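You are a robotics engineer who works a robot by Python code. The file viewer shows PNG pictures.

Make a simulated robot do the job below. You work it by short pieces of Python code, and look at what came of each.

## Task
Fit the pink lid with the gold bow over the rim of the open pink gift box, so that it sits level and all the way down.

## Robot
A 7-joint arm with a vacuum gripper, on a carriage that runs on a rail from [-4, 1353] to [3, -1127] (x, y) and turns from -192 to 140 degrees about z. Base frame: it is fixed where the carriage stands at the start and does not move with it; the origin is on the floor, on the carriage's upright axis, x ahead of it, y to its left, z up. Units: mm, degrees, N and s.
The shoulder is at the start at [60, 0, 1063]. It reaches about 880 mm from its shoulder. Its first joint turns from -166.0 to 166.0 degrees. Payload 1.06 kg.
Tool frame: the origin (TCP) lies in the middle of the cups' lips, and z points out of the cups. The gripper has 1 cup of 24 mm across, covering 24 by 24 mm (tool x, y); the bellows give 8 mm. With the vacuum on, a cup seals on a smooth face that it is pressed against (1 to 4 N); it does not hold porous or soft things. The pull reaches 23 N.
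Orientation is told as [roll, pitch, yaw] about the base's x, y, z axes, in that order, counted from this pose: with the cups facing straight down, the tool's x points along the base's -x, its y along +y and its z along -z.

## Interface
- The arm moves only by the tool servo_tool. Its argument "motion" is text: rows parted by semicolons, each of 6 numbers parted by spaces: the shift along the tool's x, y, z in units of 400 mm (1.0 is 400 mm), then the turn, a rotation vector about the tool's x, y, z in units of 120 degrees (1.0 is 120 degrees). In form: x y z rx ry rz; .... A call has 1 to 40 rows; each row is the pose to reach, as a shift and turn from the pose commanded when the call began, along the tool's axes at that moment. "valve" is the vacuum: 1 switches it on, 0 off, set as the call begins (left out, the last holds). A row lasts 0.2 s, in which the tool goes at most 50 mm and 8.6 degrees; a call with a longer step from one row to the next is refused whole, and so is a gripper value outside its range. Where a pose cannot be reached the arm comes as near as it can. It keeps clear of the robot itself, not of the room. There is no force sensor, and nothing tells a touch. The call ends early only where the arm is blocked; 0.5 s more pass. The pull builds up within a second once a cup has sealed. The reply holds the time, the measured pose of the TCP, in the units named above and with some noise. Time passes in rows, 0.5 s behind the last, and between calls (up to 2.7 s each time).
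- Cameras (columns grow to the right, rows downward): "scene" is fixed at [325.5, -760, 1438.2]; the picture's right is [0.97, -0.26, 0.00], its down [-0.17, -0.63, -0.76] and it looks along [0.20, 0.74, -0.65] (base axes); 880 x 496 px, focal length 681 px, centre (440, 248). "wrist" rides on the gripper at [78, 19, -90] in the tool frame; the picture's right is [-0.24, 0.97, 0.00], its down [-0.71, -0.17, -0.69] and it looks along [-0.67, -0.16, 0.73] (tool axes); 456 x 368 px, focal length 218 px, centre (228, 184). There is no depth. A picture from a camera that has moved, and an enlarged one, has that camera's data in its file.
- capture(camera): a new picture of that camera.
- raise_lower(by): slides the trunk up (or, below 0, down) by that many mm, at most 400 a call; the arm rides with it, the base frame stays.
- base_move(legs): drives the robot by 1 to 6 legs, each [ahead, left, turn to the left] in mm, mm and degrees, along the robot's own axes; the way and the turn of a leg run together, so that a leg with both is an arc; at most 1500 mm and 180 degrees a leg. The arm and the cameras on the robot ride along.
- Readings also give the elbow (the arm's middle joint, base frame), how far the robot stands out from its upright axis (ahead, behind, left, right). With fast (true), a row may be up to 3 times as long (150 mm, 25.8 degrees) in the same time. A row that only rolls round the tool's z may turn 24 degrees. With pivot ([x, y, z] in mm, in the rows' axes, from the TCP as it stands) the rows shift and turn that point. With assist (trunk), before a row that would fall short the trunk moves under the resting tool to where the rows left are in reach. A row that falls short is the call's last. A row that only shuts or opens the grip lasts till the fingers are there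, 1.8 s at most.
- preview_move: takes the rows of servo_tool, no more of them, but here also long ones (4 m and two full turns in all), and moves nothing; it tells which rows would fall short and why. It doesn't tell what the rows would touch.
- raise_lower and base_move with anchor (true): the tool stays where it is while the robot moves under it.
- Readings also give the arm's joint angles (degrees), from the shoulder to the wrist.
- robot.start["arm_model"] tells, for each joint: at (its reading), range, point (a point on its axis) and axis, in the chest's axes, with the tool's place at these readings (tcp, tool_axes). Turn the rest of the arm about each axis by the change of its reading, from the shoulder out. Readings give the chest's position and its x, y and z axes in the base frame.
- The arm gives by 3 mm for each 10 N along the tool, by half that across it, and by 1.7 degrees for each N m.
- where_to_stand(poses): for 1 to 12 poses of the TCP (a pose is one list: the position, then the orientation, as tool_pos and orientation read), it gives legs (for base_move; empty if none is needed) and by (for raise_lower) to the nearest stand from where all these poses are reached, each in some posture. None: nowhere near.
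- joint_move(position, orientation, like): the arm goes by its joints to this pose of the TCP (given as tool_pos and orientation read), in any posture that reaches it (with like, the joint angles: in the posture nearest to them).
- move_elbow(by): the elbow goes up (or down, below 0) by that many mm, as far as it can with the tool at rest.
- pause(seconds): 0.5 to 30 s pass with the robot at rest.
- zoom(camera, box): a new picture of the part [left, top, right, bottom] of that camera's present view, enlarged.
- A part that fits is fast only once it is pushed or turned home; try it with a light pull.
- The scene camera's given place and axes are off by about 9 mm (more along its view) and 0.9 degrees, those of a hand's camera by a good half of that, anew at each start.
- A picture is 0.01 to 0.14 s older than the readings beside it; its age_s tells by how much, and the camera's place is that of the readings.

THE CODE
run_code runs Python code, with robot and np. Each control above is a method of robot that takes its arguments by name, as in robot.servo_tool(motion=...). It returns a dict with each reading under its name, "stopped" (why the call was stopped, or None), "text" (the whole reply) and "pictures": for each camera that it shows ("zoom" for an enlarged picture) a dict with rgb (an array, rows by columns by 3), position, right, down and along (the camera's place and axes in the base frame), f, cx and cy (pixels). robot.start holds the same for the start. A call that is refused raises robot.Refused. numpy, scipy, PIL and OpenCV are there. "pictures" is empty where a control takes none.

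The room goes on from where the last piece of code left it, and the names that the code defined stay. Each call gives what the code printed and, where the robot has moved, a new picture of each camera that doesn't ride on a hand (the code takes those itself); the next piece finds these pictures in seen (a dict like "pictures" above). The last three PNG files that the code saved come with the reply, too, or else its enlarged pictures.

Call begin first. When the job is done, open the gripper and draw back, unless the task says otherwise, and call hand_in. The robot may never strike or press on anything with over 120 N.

Request:
begin()

```text
The code runs in /workdir/runs/start0.
clock: 0.0
tool_pos: [234.9, -354.1, 1057.0]
orientation: [0.0, 0.0, 0.0]
joint angles: [67.2, 6.1, 3.6, 112.4, -0.4, 61.5, -63.4]
elbow: [88.2, -64.9, 1386.1]
trunk travel left (down, up): [-470.0, 120.0]
robot x, y, heading: [0.3, 0.0, 0.1]
stands out: [286.0, 223.0, 1564.0, 1337.0]
chest position: [-0.2, 0.5, 1064.1]
chest axes: [[1.0, 0.0, 0.0], [0.0, 1.0, 0.0], [0.0, 0.0, 1.0]]
at 0 s; pictures: scene
```

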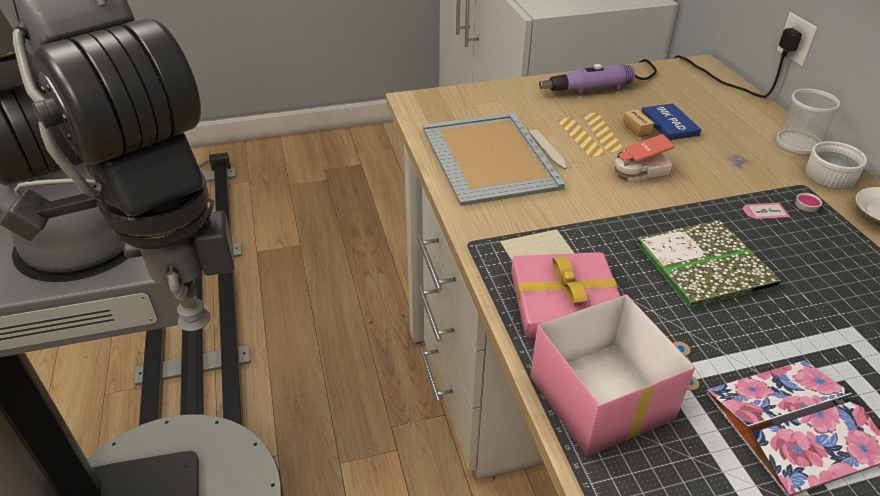

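```python
s=robot.start
for k,v in s.items():
    if k!='pictures': print(k,v)
for k,v in s['pictures'].items():
    print(k,{a:b for a,b in v.items() if a!='rgb'})
from PIL import Image
z=robot.zoom(camera='scene',box=[480,220,720,470])
print({a:b for a,b in z['pictures']['zoom'].items() if a!='rgb'}, z['pictures']['zoom']['rgb'].shape)
Image.fromarray(z['pictures']['zoom']['rgb']).save('z1.png')
w=robot.capture(camera='wrist')
print(w['pictures'].keys())
Image.fromarray(w['pictures']['wrist']['rgb']).save('w1.png')
print({a:b for a,b in w['pictures']['wrist'].items() if a!='rgb'})
```

```text
stopped None
text clock: 0.0
tool_pos: [234.9, -354.1, 1057.0]
orientation: [0.0, 0.0, 0.0]
joint angles: [67.2, 6.1, 3.6, 112.4, -0.4, 61.5, -63.4]
elbow: [88.2, -64.9, 1386.1]
trunk travel left (down, up): [-470.0, 120.0]
robot x, y, heading: [0.3, 0.0, 0.1]
stands out: [286.0, 223.0, 1564.0, 1337.0]
chest position: [-0.2, 0.5, 1064.1]
chest axes: [[1.0, 0.0, 0.0], [0.0, 1.0, 0.0], [0.0, 0.0, 1.0]]
clock 0.0
tool_pos [234.9, -354.1, 1057.0]
orientation [0.0, 0.0, 0.0]
joint angles [67.2, 6.1, 3.6, 112.4, -0.4, 61.5, -63.4]
elbow [88.2, -64.9, 1386.1]
trunk travel left (down, up) [-470.0, 120.0]
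robot x, y, heading [0.3, 0.0, 0.1]
stands out [286.0, 223.0, 1564.0, 1337.0]
chest position [-0.2, 0.5, 1064.1]
chest axes [[1.0, 0.0, 0.0], [0.0, 1.0, 0.0], [0.0, 0.0, 1.0]]
arm_model {'at': [67.16, 6.09, 3.58, 112.44, -0.44, 61.48, -63.39], 'range': [[-164.0, 164.0], [-84.0, 118.0], [-147.0, 147.0], [2.0, 147.0], [-164.0, 164.0], [-115.0, 115.0], [-172.0, 172.0]], 'point': [[60.0, 0.0, -163.7], [60.0, 0.0, 0.0], [64.1, -9.7, 98.8], [90.0, -65.3, 325.6], [141.5, -168.7, 304.9], [234.5, -354.4, 192.1], [234.5, -354.4, 122.1]], 'axis': [[0.0, 0.0, -1.0], [0.9216, 0.3881, 0.0], [0.0412, -0.0978, 0.9944], [0.8957, 0.4446, 0.0066], [0.3935, -0.7856, -0.4775], [0.8941, 0.4479, -0.0001], [-0.0001, 0.0, -1.0]], 'slides': [False, False, False, False, False, False, False], 'tcp': [234.5, -354.4, -5.9], 'tool_axes': [[-1.0, 0.0, 0.0001], [0.0, 1.0, 0.0], [-0.0001, 0.0, -1.0]]}
scene {'position': array([ 325.5, -760. , 1438.2]), 'right': array([ 0.9656, -0.2599,  0.    ]), 'down': array([-0.1683, -0.6252, -0.7621]), 'along': array([ 0.1981,  0.7359, -0.6475]), 'f': 681.4, 'cx': 440.0, 'cy': 248.0, 'age_s': 0.115}
wrist {'position': array([ 156.2, -334.7, 1145.8]), 'right': array([ 0.2367,  0.9716, -0.0015]), 'down': array([ 0.7071, -0.1712,  0.6861]), 'along': array([ 0.6663, -0.1635, -0.7275]), 'f': 217.5, 'cx': 228.0, 'cy': 184.0, 'age_s': 0.099}
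{'position': array([ 325.5, -760. , 1438.2]), 'right': array([ 0.9656, -0.2599,  0.    ]), 'down': array([-0.1683, -0.6252, -0.7621]), 'along': array([ 0.1981,  0.7359, -0.6475]), 'f': 1351.8, 'cx': 122.6, 'cy': 55.6, 'age_s': 0.115} (496, 880, 3)
dict_keys(['wrist'])
{'position': array([ 156.2, -334.7, 1145.8]), 'right': array([ 0.2367,  0.9716, -0.0015]), 'down': array([ 0.7071, -0.1712,  0.6861]), 'along': array([ 0.6663, -0.1635, -0.7275]), 'f': 217.5, 'cx': 228.0, 'cy': 184.0, 'age_s': 0.099}
at 0 s; pictures: z1.png, w1.png
```

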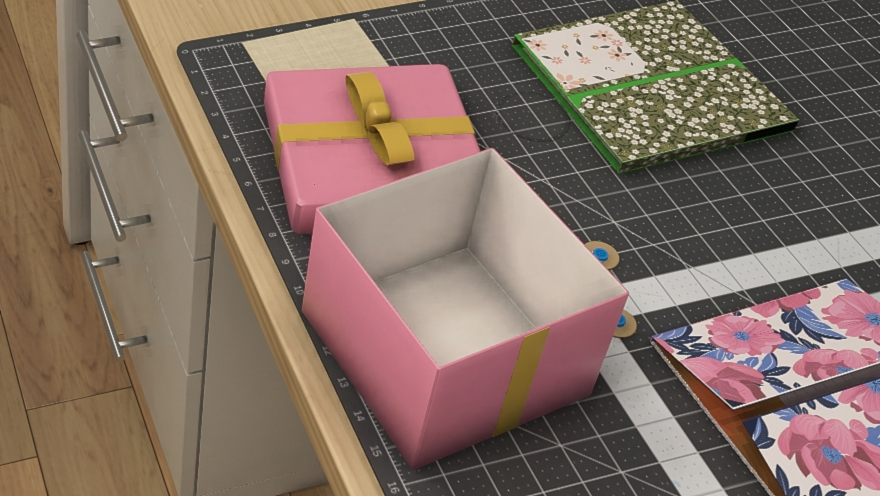

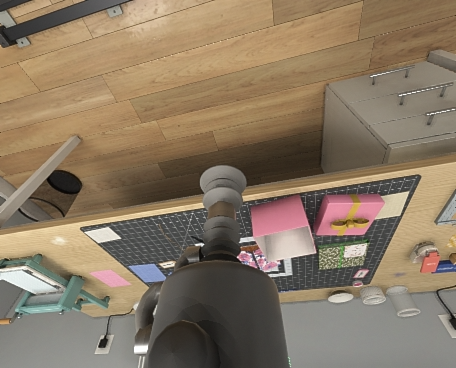

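```python
import cv2
from scipy.spatial.transform import Rotation as Rot
P={}
def zm(name,cam,box):
    z=robot.zoom(camera=cam,box=box)['pictures']['zoom']
    P[name]=z
    Image.fromarray(z['rgb']).save(name+'.png')
    print(name,z['rgb'].shape,round(z['f'],1),z['cx'],z['cy'])
    return z
def cap(name,cam):
    z=robot.capture(camera=cam)['pictures'][cam]
    P[name]=z
    Image.fromarray(z['rgb']).save(name+'.png')
    return z
def ray(p,u,v):
    d=p['along']+p['right']*(u-p['cx'])/p['f']+p['down']*(v-p['cy'])/p['f']
    return np.array(p['position'],float),d/np.linalg.norm(d)
def proj(p,X):
    d=np.asarray(X,float)-p['position']
    z=d@p['along']
    return np.stack([p['cx']+p['f']*(d@p['right'])/z,p['cy']+p['f']*(d@p['down'])/z],-1)
def onz(p,u,v,z):
    o,d=ray(p,u,v); return o+d*(z-o[2])/d[2]
def tri(obs):
    A=np.zeros((3,3));b=np.zeros(3)
    for p,u,v in obs:
        o,d=ray(p,u,v);M=np.eye(3)-np.outer(d,d);A+=M;b+=M@o
    X=np.linalg.solve(A,b)
    return X,[np.round(proj(p,X)-[u,v],1) for p,u,v in obs]
zm('s0','scene',[490,240,710,460])
zm('w0','wrist',[240,170,400,290])
```

```text
s0 (496, 880, 3) 1536.2 79.3 18.0
w0 (368, 456, 3) 619.9 -34.2 52.9
at 0 s; pictures: s0.png, w0.png
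```

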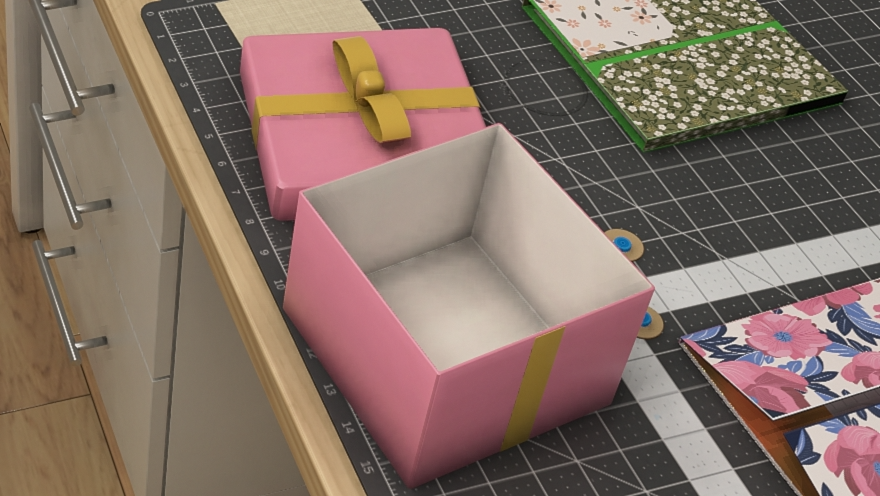

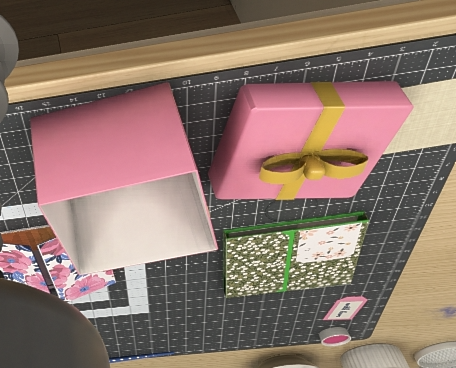

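```python
s0,w0=P['s0'],P['w0']
for n,a,b in [('A',(439,374),(38,203)),('B',(299,193),(192,171)),('C',(499,124),(217,248)),('D',(654,287),(79,275)),('Abot',(411,486),(31,118)),('Bbot',(284,307),(169,84)),('knot',(370,80),(315,168)),('lidNL',(278,190),(250,108)),('lidFL',(245,38),(411,106)),('lidFR',(447,30),(356,196))]:
    print(n,tri([(s0,*a),(w0,*b)]))
```

```text
A (array([ 599.2814415 , -383.22919277,  856.10476395]), [array([ 1.2, -4.7]), array([-2. , -1.9])])
B (array([ 577.55860968, -261.29643467,  859.19122965]), [array([ 1. , -6.1]), array([-3.5, -2.8])])
C (array([ 701.62301709, -239.5401127 ,  858.37554151]), [array([ 0.6, -7.9]), array([-4.1, -3.5])])
D (array([ 720.38438422, -364.7194364 ,  860.42024899]), [array([ 1.1, -7. ]), array([-2.8, -2.7])])
Abot (array([ 600.01612074, -382.29082315,  763.19197004]), [array([ 1.5, -4.6]), array([-1.9, -1.7])])
Bbot (array([ 580.11753557, -257.52027123,  763.9639583 ]), [array([ 2. , -7.8]), array([-4.1, -3.3])])
knot (array([ 675.63123164, -140.11456994,  807.37486243]), [array([ 0.4, -5.6]), array([-3.6, -2.5])])
lidNL (array([ 596.71439937, -196.56428097,  790.97841299]), [array([ 1.1, -7. ]), array([-4.1, -3.1])])
lidFL (array([622.39173623, -66.97129604, 793.36880965]), [array([ 0.3, -7.3]), array([-5.7, -3.3])])
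lidFR (array([753.19753629, -89.18506761, 792.11810302]), [array([  0.1, -10.5]), array([-6.8, -4.5])])
at 0 s; pictures: none, as the robot has not moved
```

```python
R0=np.diag([-1.,1,-1])
def Rof(o): return Rot.from_euler('xyz',o,degrees=True).as_matrix()@R0
def oof(R): return Rot.from_matrix(R@R0.T).as_euler('xyz',degrees=True)
cmd={'p':np.array(s['tool_pos'],float),'R':Rof(s['orientation'])}
last=s
def rows_to(p,o,step=40,astep=7,n=None):
    R1=Rof(o);p=np.array(p,float)
    dp=cmd['R'].T@(p-cmd['p']);rv=Rot.from_matrix(cmd['R'].T@R1).as_rotvec(degrees=True)
    if n is None: n=int(max(1,np.ceil(np.linalg.norm(dp)/step),np.ceil(np.linalg.norm(rv)/astep)))
    return '; '.join(' '.join('%.6f'%x for x in np.r_[dp*k/n/400,rv*k/n/120]) for k in range(1,n+1))
def show(r):
    print('t',r['clock'],'pos',r['tool_pos'],'ori',r['orientation'],'j',r['joint angles'],'stopped',r['stopped'])
def go(p,o,step=40,astep=7,valve=None,n=None,quiet=False):
    global last
    kw={} if valve is None else {'valve':valve}
    r=robot.servo_tool(motion=rows_to(p,o,step,astep,n),**kw)
    cmd['p']=np.array(p,float);cmd['R']=Rof(o);last=r
    if not quiet or r['stopped']: show(r)
    if r['stopped']: print(r['text'])
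    return r
def sync(r):
    global last
    last=r;cmd['p']=np.array(r['tool_pos'],float);cmd['R']=Rof(r['orientation'])
r=go([450,-260,1057],[0,0,0])
print(r['text'])
print(robot.where_to_stand(poses=[[650,-165,792,0,0,0],[630,-340,865,0,0,0],[690,-280,865,0,0,0],[690,-280,950,0,0,0]])['text'])
```

```text
t 1.7 pos [452.8, -259.5, 1056.8] ori [0.0, 0.1, 0.0] j [44.4, 18.9, 13.4, 96.2, -4.8, 65.6, -29.7] stopped None
clock: 1.7
tool_pos: [452.8, -259.5, 1056.8]
orientation: [0.0, 0.1, 0.0]
joint angles: [44.4, 18.9, 13.4, 96.2, -4.8, 65.6, -29.7]
elbow: [167.0, -96.0, 1365.1]
joints allow a turn about the tool's z of: [210.0, -180.0]
trunk travel left (down, up): [-470.0, 120.0]
robot x, y, heading: [0.3, 0.0, 0.1]
stands out: [506.0, 223.0, 1564.0, 1337.0]
chest position: [-0.5, 0.5, 1064.1]
chest axes: [[1.0, 0.0, 0.0003], [0.0, 1.0, 0.0], [-0.0003, 0.0, 1.0]]
legs: [[0.7, -222.0, 0.0]]
by: 0.0
at 2 s; pictures: scene
```

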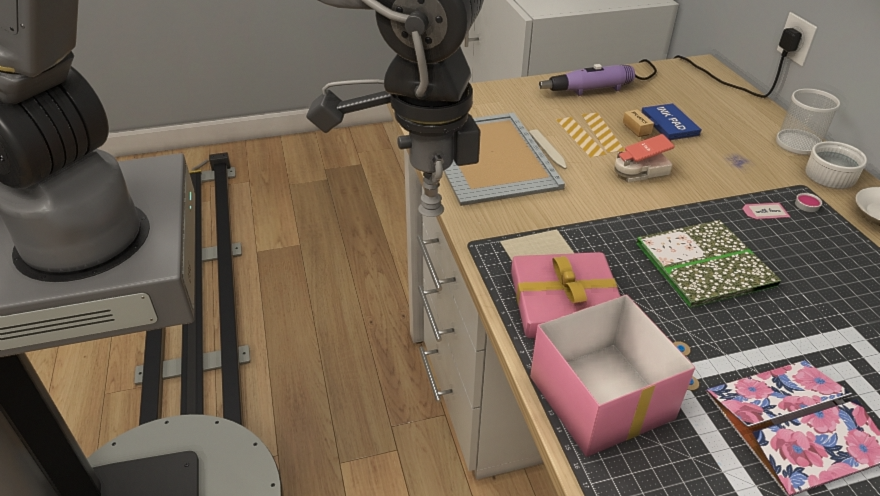

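```python
r=robot.base_move(legs=[[0.7,-240,0]],anchor=True)
print(r['text'])
r=robot.pause(seconds=1);print(r['text']);sync(r)
cap('w1','wrist')
```

```text
clock: 7.1
tool_pos: [452.2, -256.8, 1057.2]
orientation: [0.0, 0.0, 0.0]
joint angles: [25.1, 6.1, 23.4, 113.1, -2.8, 61.3, -0.4]
elbow: [132.7, -256.9, 1389.1]
trunk travel left (down, up): [-470.0, 120.0]
robot x, y, heading: [2.2, -235.2, -0.2]
stands out: [493.0, 223.0, 1801.0, 1100.0]
chest position: [1.9, -237.4, 1062.8]
chest axes: [[1.0, 0.0, 0.0], [0.0, 1.0, 0.0], [0.0, 0.0, 1.0]]
clock: 8.1
tool_pos: [452.2, -257.0, 1057.2]
orientation: [0.0, 0.0, 0.0]
joint angles: [25.1, 6.1, 23.4, 113.1, -2.8, 61.3, -0.5]
elbow: [132.7, -256.9, 1389.1]
trunk travel left (down, up): [-470.0, 120.0]
robot x, y, heading: [2.2, -235.2, -0.2]
stands out: [493.0, 223.0, 1801.0, 1099.0]
chest position: [1.9, -237.4, 1062.8]
chest axes: [[1.0, 0.0, 0.0], [0.0, 1.0, 0.0], [0.0, 0.0, 1.0]]
at 8 s; pictures: scene, w1.png
```

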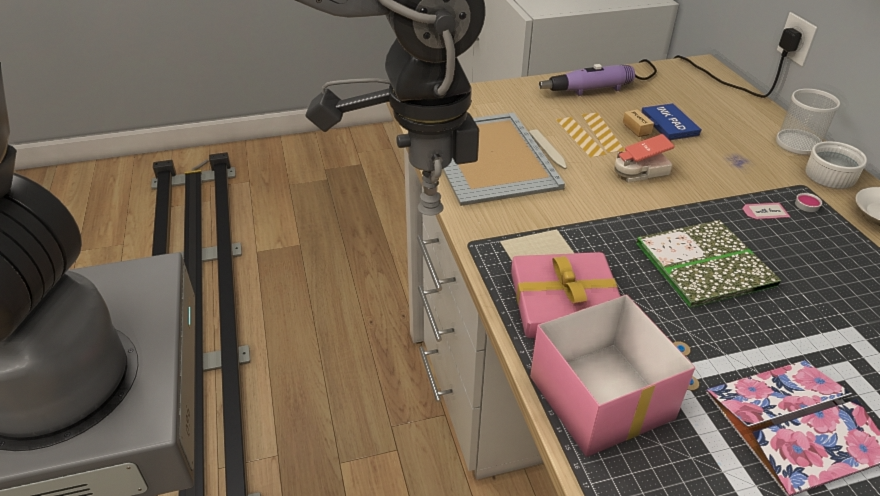

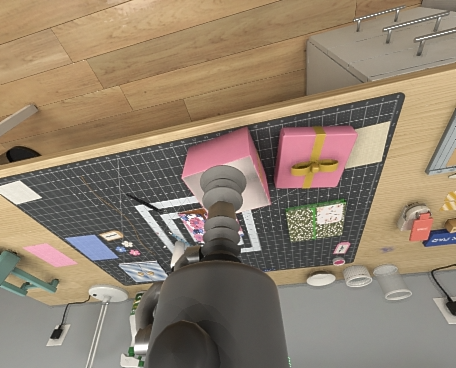

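```python
BOX=np.array([[599,-383,858],[578,-261,858],[701,-240,858],[721,-364,858],[599,-383,763],[578,-261,763],[701,-240,763],[721,-364,763]],float)
LID=np.array([[597,-197,792],[622,-67,792],[753,-89,792],[728,-219,792],[597,-197,763],[622,-67,763],[753,-89,763],[728,-219,763]],float)
def zobj(name,cam,pts,full,m=12):
    uv=proj(full,pts);H,W=full['rgb'].shape[:2]
    b=[max(0,uv[:,0].min()-m),max(0,uv[:,1].min()-m),min(W,uv[:,0].max()+m),min(H,uv[:,1].max()+m)]
    z=zm(name,cam,[int(x) for x in b]);z['tool']=full.get('tool');return z
def view(name,objs=('b','l')):
    r=robot.pause(seconds=0.7)
    f=cap(name,'wrist');f['tool']=(np.array(r['tool_pos']),np.array(r['orientation']))
    for k in objs:
        try: zobj(name+k,'wrist',BOX if k=='b' else LID,f)
        except Exception as e: print(k,e)
    show(r)
go([640,-225,980],[0,0,0]);view('v1')
```

```text
t 9.8 pos [640.4, -227.5, 979.5] ori [0.0, 0.1, 0.0] j [11.1, 43.1, 19.8, 72.6, -14.6, 66.9, 9.5] stopped None
v1b (368, 456, 3) 419.1 389.8 352.6
v1l (368, 456, 3) 544.5 17.7 460.6
t 10.5 pos [640.4, -227.5, 979.5] ori [0.0, 0.0, 0.0] j [11.1, 42.9, 19.8, 72.9, -14.6, 66.6, 9.5] stopped None
at 10 s; pictures: scene, v1.png, v1b.png, v1l.png
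```

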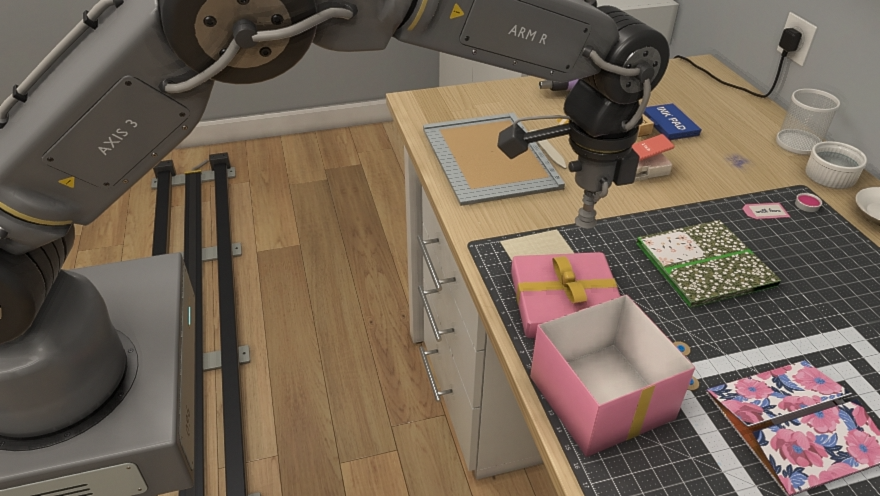

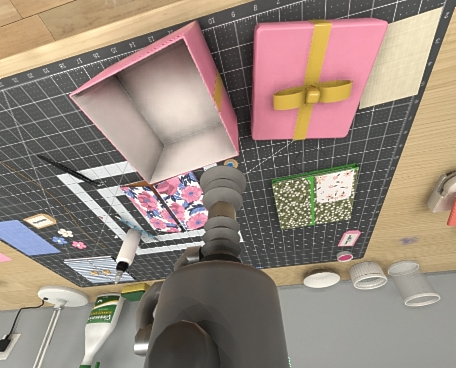

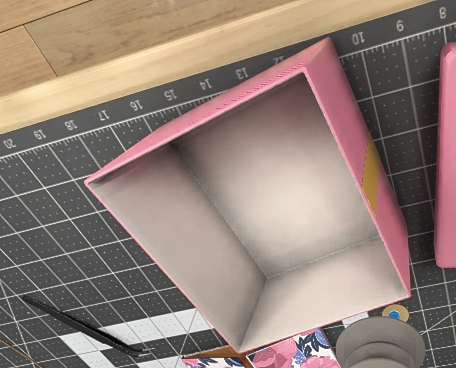

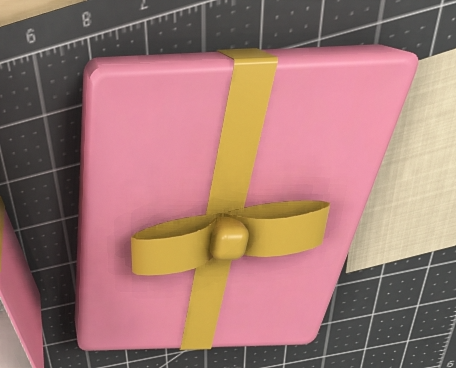

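```python
go([600,-310,960],[0,0,10]);view('v2')
go([640,-290,950],[0,0,-50]);view('v3')
go([640,-200,960],[0,0,-90]);view('v4')
Image.fromarray(np.hstack([P[k]['rgb'] for k in ['v2','v3','v4']])).save('a.png')
Image.fromarray(np.hstack([P[k]['rgb'] for k in ['v2b','v3b','v4b']])).save('b.png')
Image.fromarray(np.hstack([P[k]['rgb'] for k in ['v2l','v3l','v4l'] if k in P])).save('c.png')
```

```text
t 11.5 pos [601.2, -312.0, 959.0] ori [0.0, -0.2, 9.8] j [22.2, 38.4, 20.8, 84.4, -14.7, 59.7, -7.9] stopped None
v2b (368, 456, 3) 454.8 245.8 315.7
v2l (368, 456, 3) 557.2 -128.1 359.5
t 12.2 pos [601.3, -312.4, 958.9] ori [0.0, -0.1, 9.7] j [22.2, 38.5, 20.8, 84.3, -14.8, 59.8, -7.8] stopped None
t 14.5 pos [640.9, -289.7, 948.9] ori [0.0, -0.1, -50.3] j [10.4, 44.2, 8.5, 73.7, -6.7, 62.4, 49.0] stopped None
v3b (368, 456, 3) 400.2 208.7 333.0
v3l (368, 456, 3) 416.8 19.2 352.5
t 15.2 pos [640.8, -289.7, 948.9] ori [0.0, -0.2, -50.2] j [10.5, 44.2, 8.5, 73.7, -6.8, 62.4, 49.0] stopped None
t 16.8 pos [639.7, -200.5, 959.2] ori [0.0, -0.2, -90.3] j [-3.6, 43.0, 0.2, 73.6, -0.3, 63.4, 94.0] stopped None
v4b (368, 456, 3) 500.3 173.9 243.8
v4l (368, 456, 3) 463.5 172.6 392.1
t 17.5 pos [639.8, -200.5, 959.1] ori [0.1, -0.2, -90.1] j [-3.5, 43.0, 0.2, 73.7, -0.3, 63.3, 93.8] stopped None
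at 17 s; pictures: scene, a.png, b.png, c.png
```

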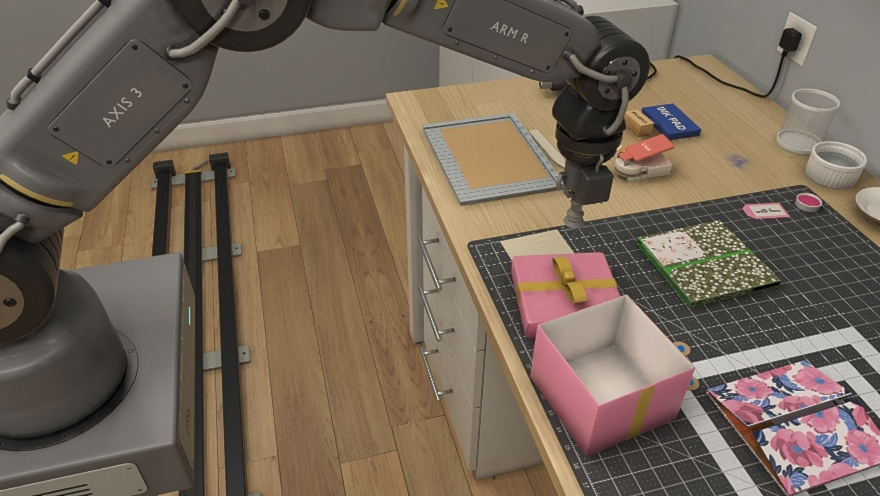

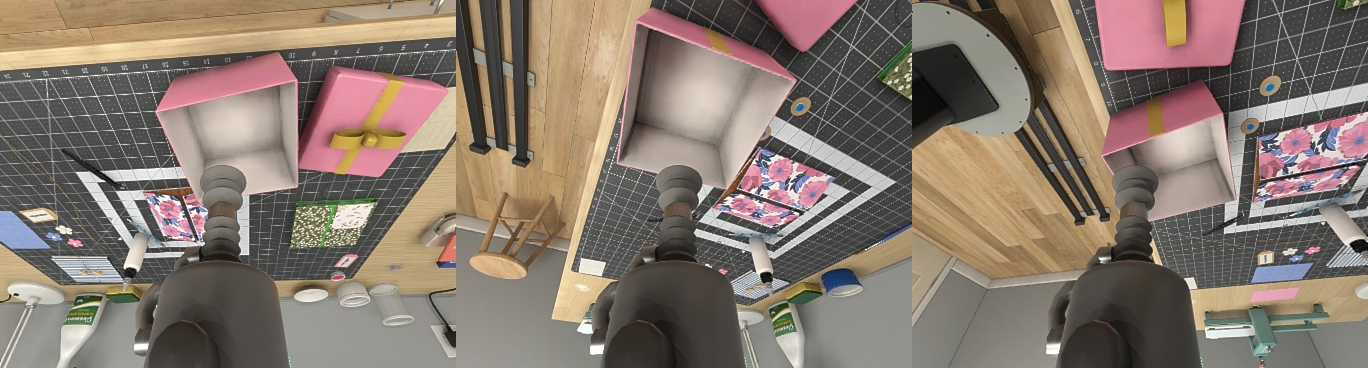

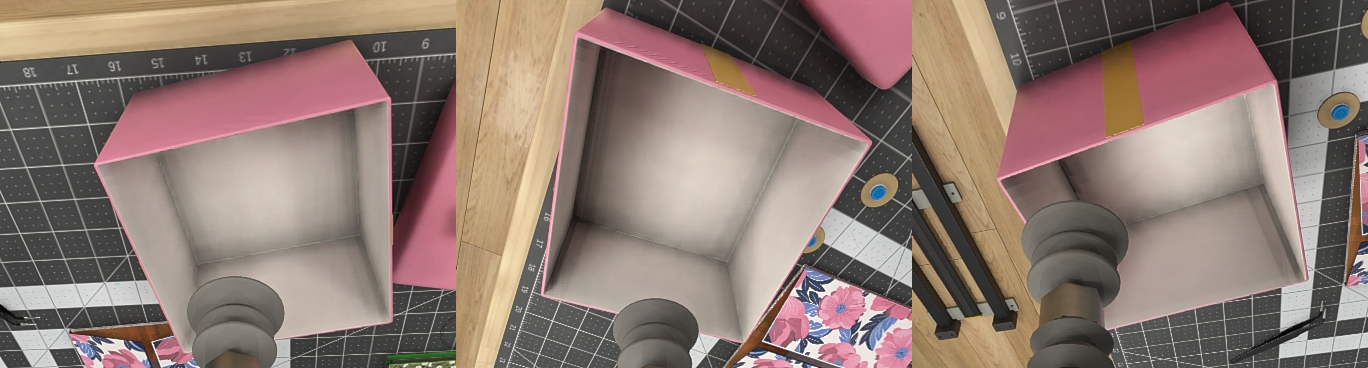

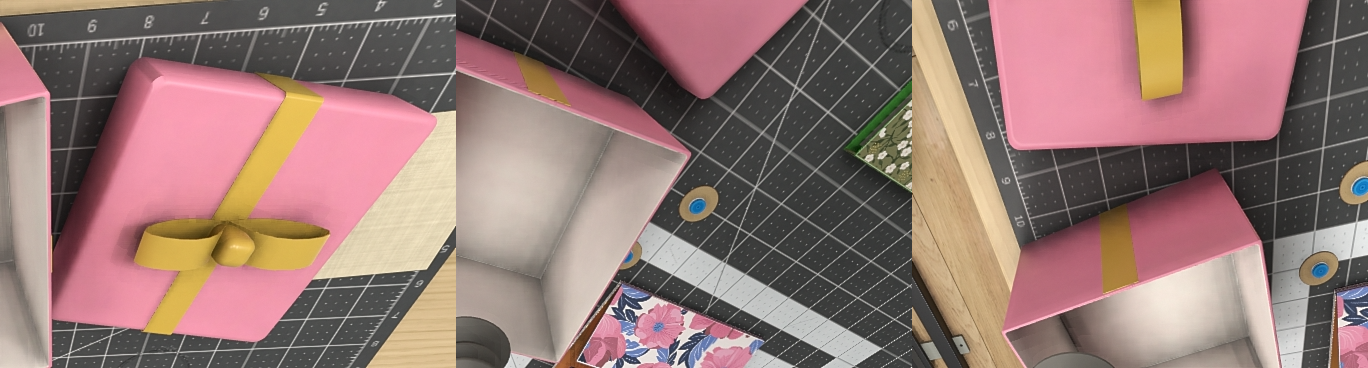

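```python
go([660,-90,920],[0,0,-75]);view('v5')
go([640,-150,900],[0,0,-10]);view('v6',('l',))
go([640,-200,960],[0,0,30])
go([650,-330,970],[0,0,80]);view('v7')
Image.fromarray(np.hstack([P[k]['rgb'] for k in ['v5','v6','v7']])).save('a.png')
Image.fromarray(np.hstack([P[k]['rgb'] for k in ['v5b','v7b']])).save('b.png')
Image.fromarray(np.hstack([P[k]['rgb'] for k in ['v5l','v6l','v7l'] if k in P])).save('c.png')
```

```text
t 18.5 pos [661.2, -91.7, 918.6] ori [-0.2, 0.2, -75.1] j [-11.9, 53.4, 3.3, 61.8, -2.8, 65.0, 90.1] stopped None
v5b (368, 456, 3) 640.4 279.5 35.3
v5l (368, 456, 3) 513.1 176.1 330.3
t 19.2 pos [661.3, -91.8, 918.6] ori [-0.1, 0.2, -75.1] j [-11.8, 53.3, 3.4, 62.0, -2.7, 64.9, 90.1] stopped None
t 21.6 pos [640.1, -150.9, 897.3] ori [0.2, -0.1, -9.8] j [2.0, 49.9, 17.1, 74.2, -15.3, 58.0, 27.3] stopped None
v6l (368, 456, 3) 442.2 205.6 339.5
t 22.3 pos [640.0, -151.0, 897.4] ori [0.2, -0.1, -9.9] j [1.9, 49.9, 17.1, 74.2, -15.3, 58.1, 27.4] stopped None
t 23.9 pos [639.6, -200.5, 959.6] ori [-0.3, 0.0, 30.1] j [12.9, 45.7, 27.3, 73.9, -21.5, 65.3, -13.8] stopped None
t 25.9 pos [650.1, -330.4, 969.8] ori [-0.1, -0.1, 80.3] j [28.7, 50.1, 35.7, 67.5, -28.2, 70.5, -74.3] stopped None
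v7b (368, 456, 3) 416.9 227.0 352.7
v7l (368, 456, 3) 777.1 140.5 207.2
t 26.6 pos [650.1, -330.5, 969.5] ori [-0.1, 0.0, 80.2] j [28.7, 50.1, 35.6, 67.6, -28.2, 70.4, -74.1] stopped None
at 27 s; pictures: scene, a.png, b.png, c.png
```

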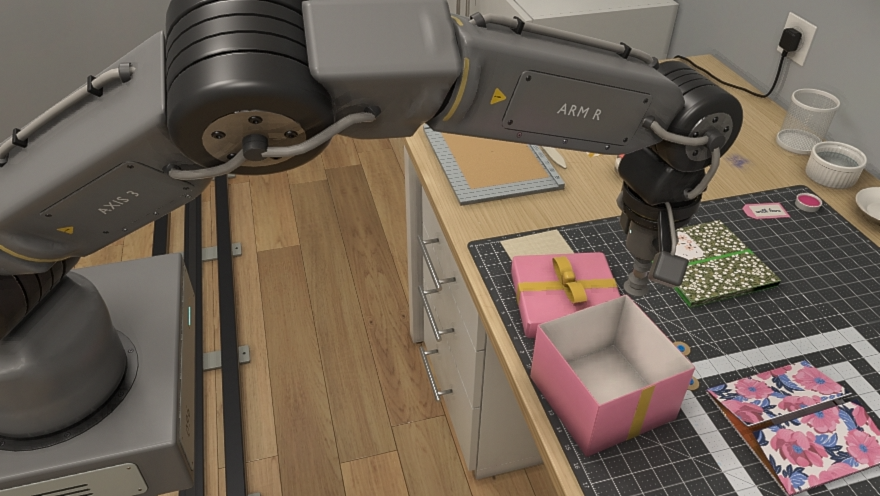

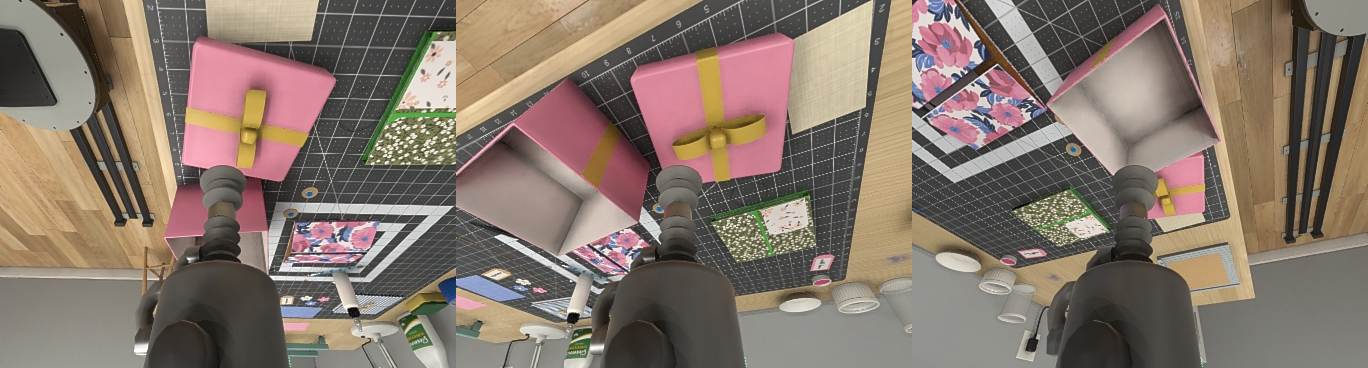

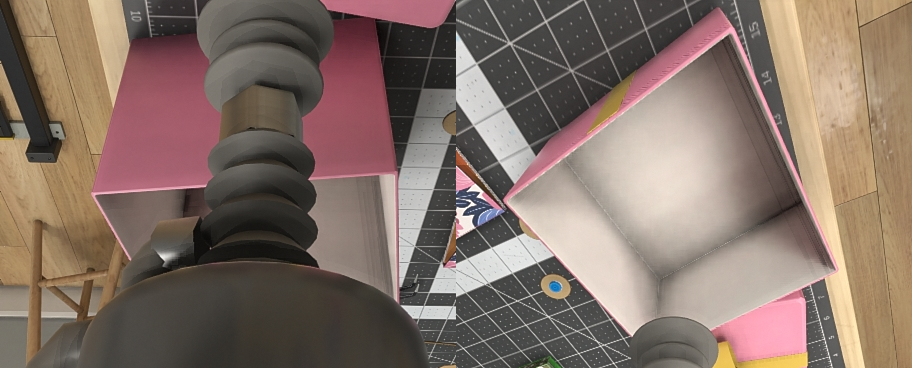

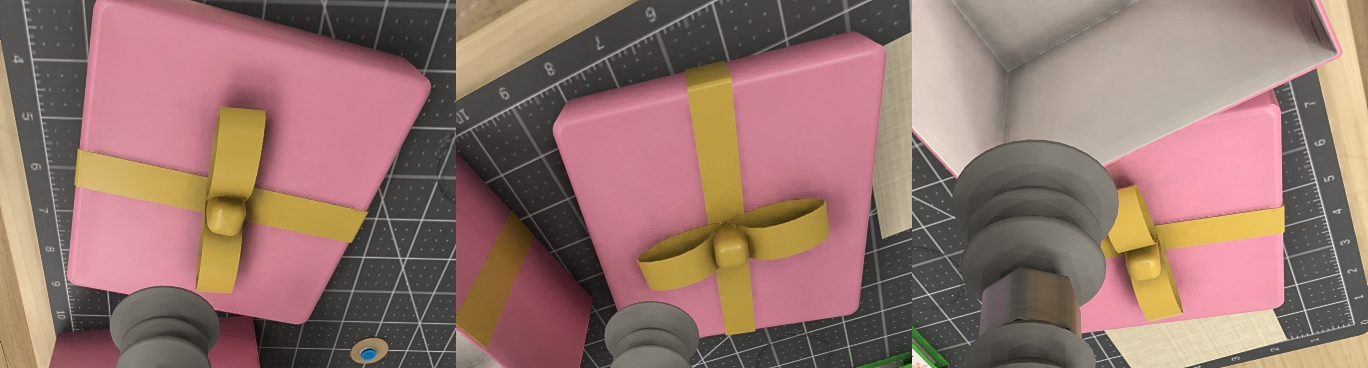

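```python
from scipy.optimize import least_squares
def iswrist(p): return p['rgb'].shape[1]==456
def corr(p,c,dpose=None):
    # c: 12 params; wrist (t3, r3 deg) in camera axes, scene the same
    k=c[:6] if iswrist(p) else c[6:12]
    M=np.stack([p['right'],p['down'],p['along']],1)
    U,_,Vt=np.linalg.svd(M);M=U@Vt
    pos=p['position']+M@k[:3];M=M@Rot.from_rotvec(k[3:6],degrees=True).as_matrix()
    if dpose is not None:
        pos=pos+dpose[:3];M=Rot.from_rotvec(dpose[3:],degrees=True).as_matrix()@M
    q=dict(p);q.update(position=pos,right=M[:,0],down=M[:,1],along=M[:,2]);return q
def rz(a):
    a=np.radians(a);return np.array([[np.cos(a),-np.sin(a),0],[np.sin(a),np.cos(a),0],[0,0,1]])
SG={'A':(-1,-1),'B':(-1,1),'C':(1,1),'D':(1,-1)}
def bc(b,k,z=None):
    return np.array([b[0],b[1],b[2] if z is None else z])+rz(b[3])@np.array([SG[k][0]*b[4]/2,SG[k][1]*b[5]/2,0])
obs={'v1b':dict(A=(85,181),B=(304,67),C=(410,298),D=(240,353)),
'v2b':dict(A=(95,164),B=(390,98),C=(392,322)),
'v3b':dict(B=(121,34),C=(415,142),A=(86,294),D=(286,343)),
'v4b':dict(B=(86,179),C=(365,82),D=(396,280)),
'v5b':dict(B=(92,193),C=(398,172)),
'v7b':dict(D=(48,200),A=(277,27),B=(381,272)),
'w0':dict(A=(38,203),B=(192,171),C=(217,248),D=(79,275)),
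's0':dict(A=(439,374),B=(299,193),C=(499,124),D=(654,287))}
def res(x):
    c=x[:12];b=x[12:18];out=[]
    for n,o in obs.items():
        q=corr(P[n],c)
        for k,uv in o.items(): out+=list((proj(q,bc(b,k))-uv)/1.2)
    return np.r_[out,c[:3]/4,c[3:6]/.4,c[6:9]/7,c[9:12]/.6]
x0=np.r_[np.zeros(12),650,-312,858,9.5,125,125]
sol=least_squares(res,x0);np.set_printoptions(suppress=True,precision=2,linewidth=150)
print(sol.x);print(np.sqrt(np.diag(np.linalg.inv(sol.jac.T@sol.jac))));print(res(sol.x)*1.2)
C=sol.x[:12];Bx=sol.x[12:]
# rectified views of the table
def rect(q,z,x0=540,x1=860,y0=-480,y1=20,k=2):
    xs=np.arange(x0,x1,1/k);ys=np.arange(y1,y0,-1/k)
    X,Y=np.meshgrid(xs,ys);pts=np.stack([X,Y,np.full_like(X,z)],-1)
    uv=proj(q,pts).astype(np.float32)
    return cv2.remap(q['rgb'],uv[...,0]-0.5,uv[...,1]-0.5,cv2.INTER_LINEAR)
P['sfull']=s['pictures']['scene']
Image.fromarray(np.hstack([rect(corr(P[n],C),763,k=1.5) for n in ['v1','v3','v5','sfull']])).save('a.png')
```

```text
[   0.72   -1.97    2.4     0.21    0.26   -0.4    -3.76   -1.98  -11.8     0.37    0.4     0.01  660.22 -304.13  849.75    9.06  129.95  129.31]
[0.52 2.53 2.65 0.1  0.1  0.11 4.24 4.64 3.81 0.31 0.29 0.25 0.18 0.18 3.71 0.12 0.39 0.39]
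[-0.3  -0.49  2.49 -2.15  1.61 -2.41 -0.52 -0.15 -0.87 -0.89 -2.   -0.53 -2.38 -0.18  1.99 -0.26  1.01  2.39  0.73  1.06  3.04  0.   -0.62  0.53
 -1.59 -0.2  -1.32 -0.24  0.21  1.38 -0.77  1.44 -1.12  0.37 -1.05  1.31 -0.38 -1.53  0.24  1.15  3.88 -1.7  -0.58  0.37  0.13 -0.97 -0.59  0.26
 -0.34 -0.    0.13 -0.37  0.77  0.03  0.22 -0.59  0.72  0.62  0.78 -1.19 -0.65 -0.34 -2.02  0.74  0.8   0.02]
at 27 s; pictures: a.png
```

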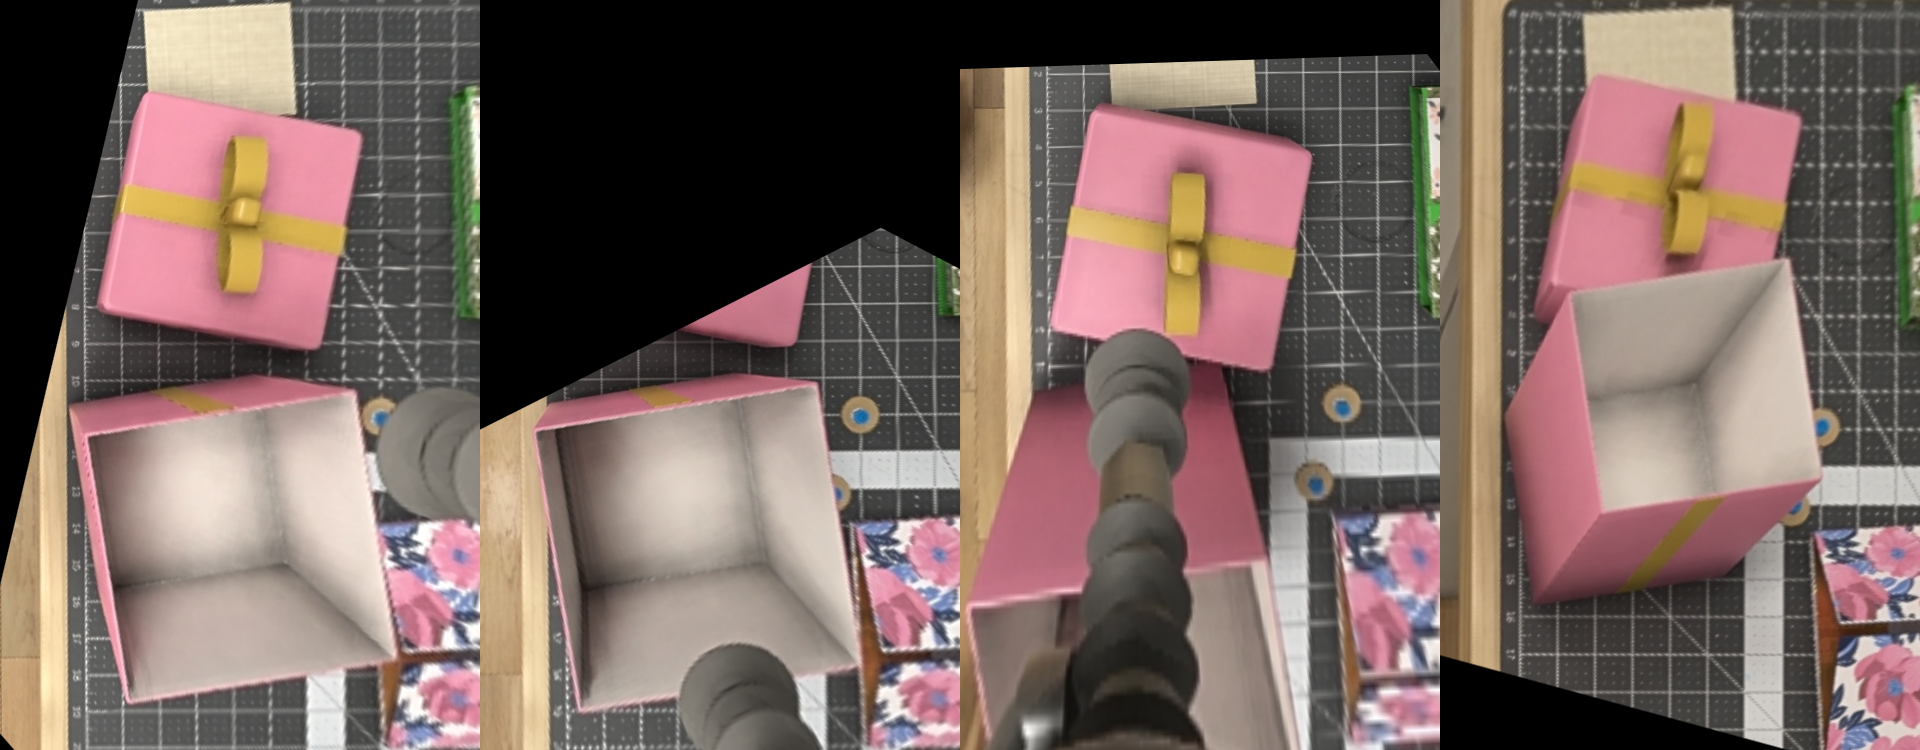

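```python
r=robot.pause(seconds=0.5);tp=np.array(r['tool_pos']);TR=Rof(r['orientation'])
z=zm('cupw','wrist',[185,155,265,220])
f=cap('sf2','scene');uv=proj(corr(f,C),tp);print(uv)
z2=zm('cups','scene',[int(uv[0]-73),int(uv[1]-55),int(uv[0]+74),int(uv[1]+28)])
def draw(q,polys,k=1,col=(0,255,0)):
    im=cv2.resize(q['rgb'],None,fx=k,fy=k,interpolation=cv2.INTER_CUBIC).copy()
    for pl in polys:
        uv=proj(q,np.array(pl))*k-0.5
        cv2.polylines(im,[np.round(uv*16).astype(np.int32)],False,col,1,cv2.LINE_AA,4)
    return im
th=np.linspace(0,2*np.pi,60);circ=tp+np.c_[12*np.cos(th),12*np.sin(th),0*th]@TR.T
Image.fromarray(draw(corr(z,C),[circ],2)).save('a.png')
Image.fromarray(draw(corr(z2,C),[circ],1)).save('b.png')
Image.fromarray(np.hstack([rect(corr(P[n],C),750,k=1.5) for n in ['v1','v3','v5','sfull']])).save('c.png')
print(tp,r['orientation'])
```

```text
cupw (368, 456, 3) 1231.5 245.0 164.2
[636.25 287.59]
cups (496, 880, 3) 4071.8 -734.3 95.6
[ 650.1 -330.5  969.5] [-0.1, -0.1, 80.1]
at 27 s; pictures: scene, a.png, b.png, c.png
```

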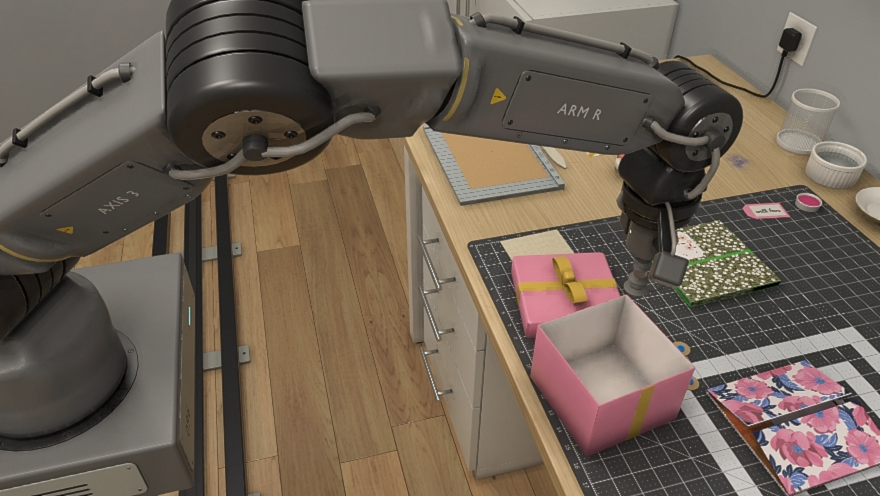

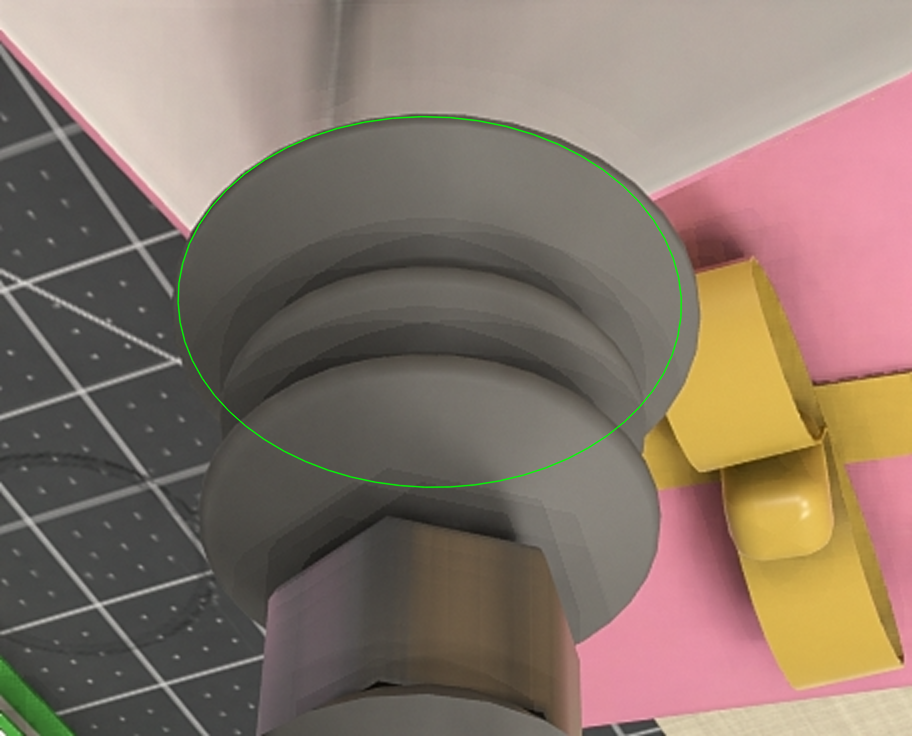

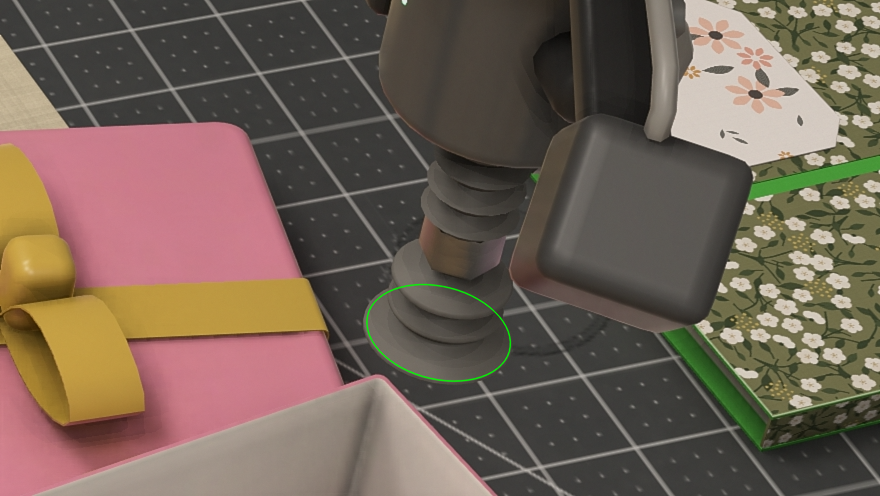

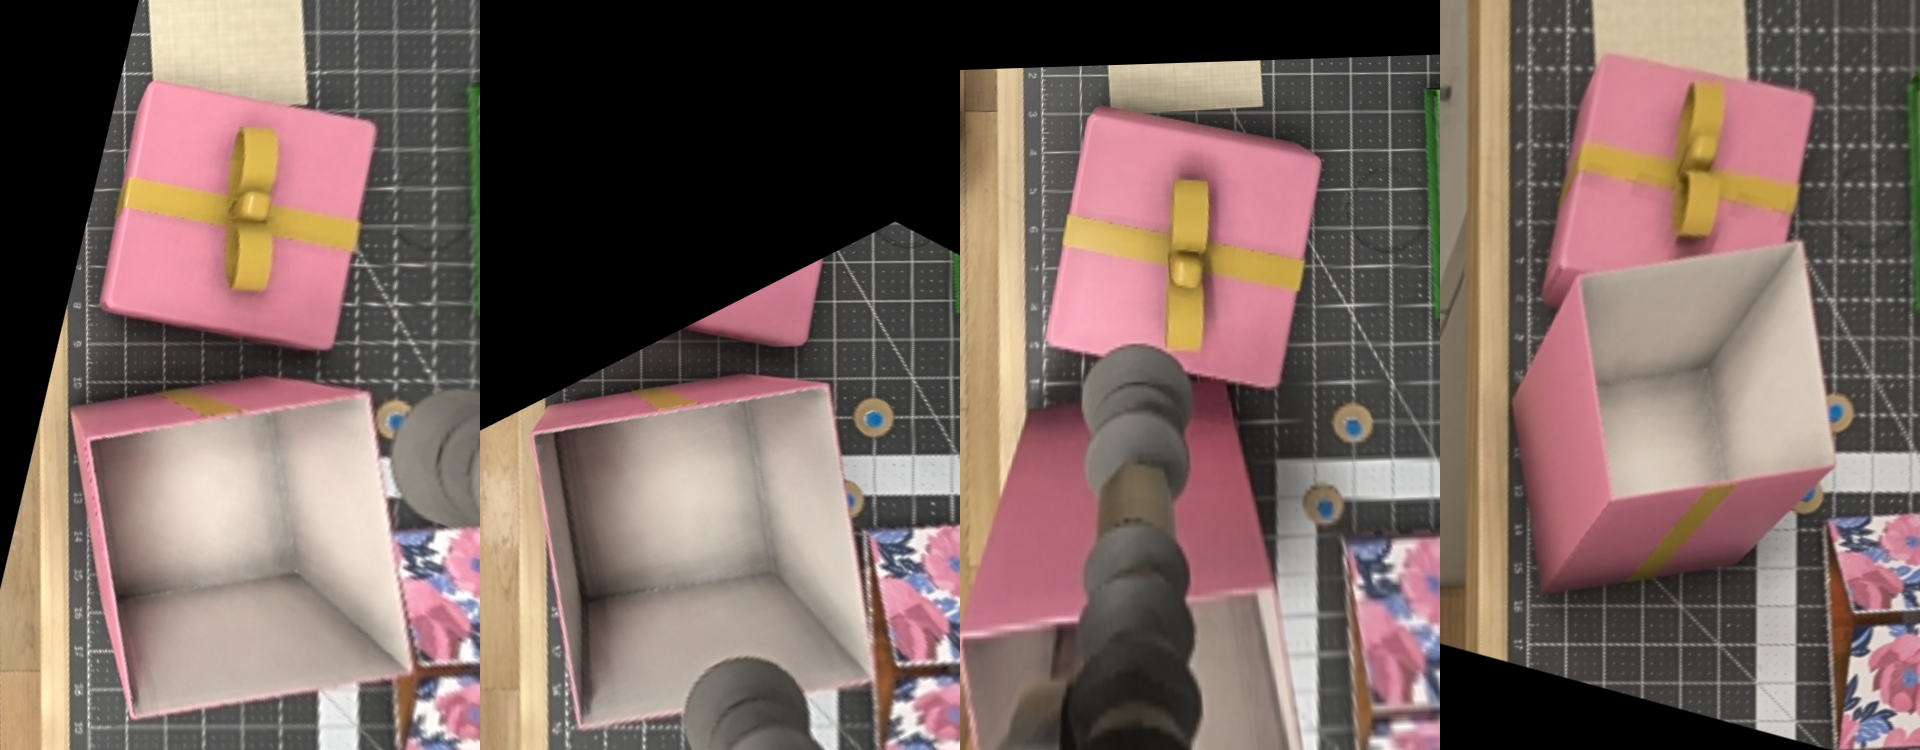

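```python
lobs={'v1l':dict(A=(233,57),B=(277,57),D=(181,347),C=(211,349)),
'v6l':dict(A=(234,82),B=(275,76),D=(270,334),C=(299,331)),
'v5l':dict(B=(78,149),A=(75,183),C=(367,212),D=(350,243)),
'v2l':dict(A=(285,91),B=(324,98),D=(143,331),C=(168,334)),
'v7l':dict(A=(371,207),B=(372,232)),
's0':dict(B=(257,97),A=(258,116),C=(474,87),D=(480,106))}
botobs={'v1b':dict(B=(330,38)),'v2b':dict(A=(132,94),B=(352,40)),'v4b':dict(B=(106,85),C=(317,2)),'v3b':dict(B=(148,9)),'s0':dict(A=(411,486),B=(284,307),D=(612,404)),'w0':dict(A=(31,118),B=(169,84)),'v7b':dict(A=(264,7))}
th=np.linspace(0,2*np.pi,200);circ=tp+np.c_[12.2*np.cos(th),12.2*np.sin(th),0*th]@TR.T
def res2(x):
    c=x[:12];b=x[12:18];l=x[18:24];zt=x[24];out=list(res(x[:18]))
    for n,o in lobs.items():
        q=corr(P[n],c)
        for k,uv in o.items(): out+=list((proj(q,bc(l,k))-uv)/1.5)
    for n,o in botobs.items():
        q=corr(P[n],c)
        for k,uv in o.items(): out+=list((proj(q,bc(b,k,zt))-uv)/2.5)
    uv=proj(corr(P['cupw'],c),circ);out+=[(uv[:,0].min()-177/2+uv[:,0].max()-700/2)/2/1.5,(uv[:,1].min()-113/2)/3,(np.ptp(uv[:,0])-523/2)/6]
    uv=proj(corr(P['cups'],c),circ);out+=[(uv[:,0].min()-362+uv[:,0].max()-511)/2/2,(uv[:,1].max()-382)/3]
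    return np.array(out)
sol=least_squares(res2,np.r_[C,Bx,690,-135,782,-10,137,16,752],loss='soft_l1')
print(sol.x);print(np.sqrt(np.diag(np.linalg.inv(sol.jac.T@sol.jac))));print(res2(sol.x))
C=sol.x[:12];Bx=sol.x[12:18];Ld=sol.x[18:24];ZT=sol.x[24]
def sq(b,z=None,w=None):
    b=np.array(b,float)
    if w: b[4:6]=w
    return [bc(b,k,z) for k in 'ABCDA']
ims=[]
for n in ['v1l','v5l','v6l']:
    q=corr(P[n],C);im=rect(q,Ld[2],600,780,-225,-45,3.4)
    for pl in [sq(Ld,w=Ld[4]),sq(Ld)]:
        uv=np.array([[(p[0]-600)*3.4,(-45-p[1])*3.4] for p in pl]);cv2.polylines(im,[np.round(uv*16).astype(np.int32)],False,(0,255,0),1,cv2.LINE_AA,4)
    ims.append(im)
Image.fromarray(np.hstack(ims)).save('a.png')
```

```text
[   0.4    -1.69    2.62    0.36    0.27   -0.33    0.85   -5.29  -15.35    0.12   -0.      0.04  660.08 -304.21  849.03    9.02  129.97  129.7
  684.64 -130.81  782.43  -11.23  140.2    17.54  753.38]
[0.31 0.34 0.69 0.1  0.07 0.1  2.36 2.49 3.26 0.17 0.15 0.19 0.22 0.2  0.63 0.15 0.48 0.49 0.31 0.4  0.82 0.25 0.57 0.57 1.47]
[ 0.12 -0.29  2.79 -1.84  1.69 -2.18 -0.42 -0.01 -0.57 -0.99 -1.27 -0.92 -1.61 -0.47  2.1  -0.51  0.61  1.51  0.77  0.99  2.43  0.03 -0.32  0.22
 -1.53 -0.54 -1.11 -0.1   0.57  1.04 -0.22  0.8  -0.41 -0.11 -0.52  0.67  0.02 -1.37  0.31  1.44  3.73 -1.21  0.02  0.73  0.24 -0.15 -1.02  0.14
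  0.46 -0.49  1.02 -0.7   0.55  0.25  0.1  -0.42  0.65  0.9   0.68 -0.82  0.12 -0.76 -2.19  0.2  -0.    0.06  3.21 -1.    2.07 -2.25  0.31  0.24
  0.13 -1.72  1.28  2.9   2.66  0.17  1.51  0.67  1.23 -0.24 -0.    0.85 -0.47  1.86  0.12  1.32  0.61  0.55 -0.41  0.64 -2.43 -0.3  -1.94 -0.3
 -0.75 -0.35  0.14 -0.64 -0.39 -0.37 -1.17  0.29  1.05  0.37 -1.14  0.17 -0.29  0.06  0.16 -0.73  0.32  0.02 -1.06  0.42 -0.2   1.34 -0.73  0.86
  0.91  0.46 -0.4   0.65  0.1  -0.01  0.07 -0.92 -0.42  0.08 -0.54 -0.72 -0.86  0.66 -0.84  0.03 -0.86  0.01 -0.  ]
at 27 s; pictures: a.png
```

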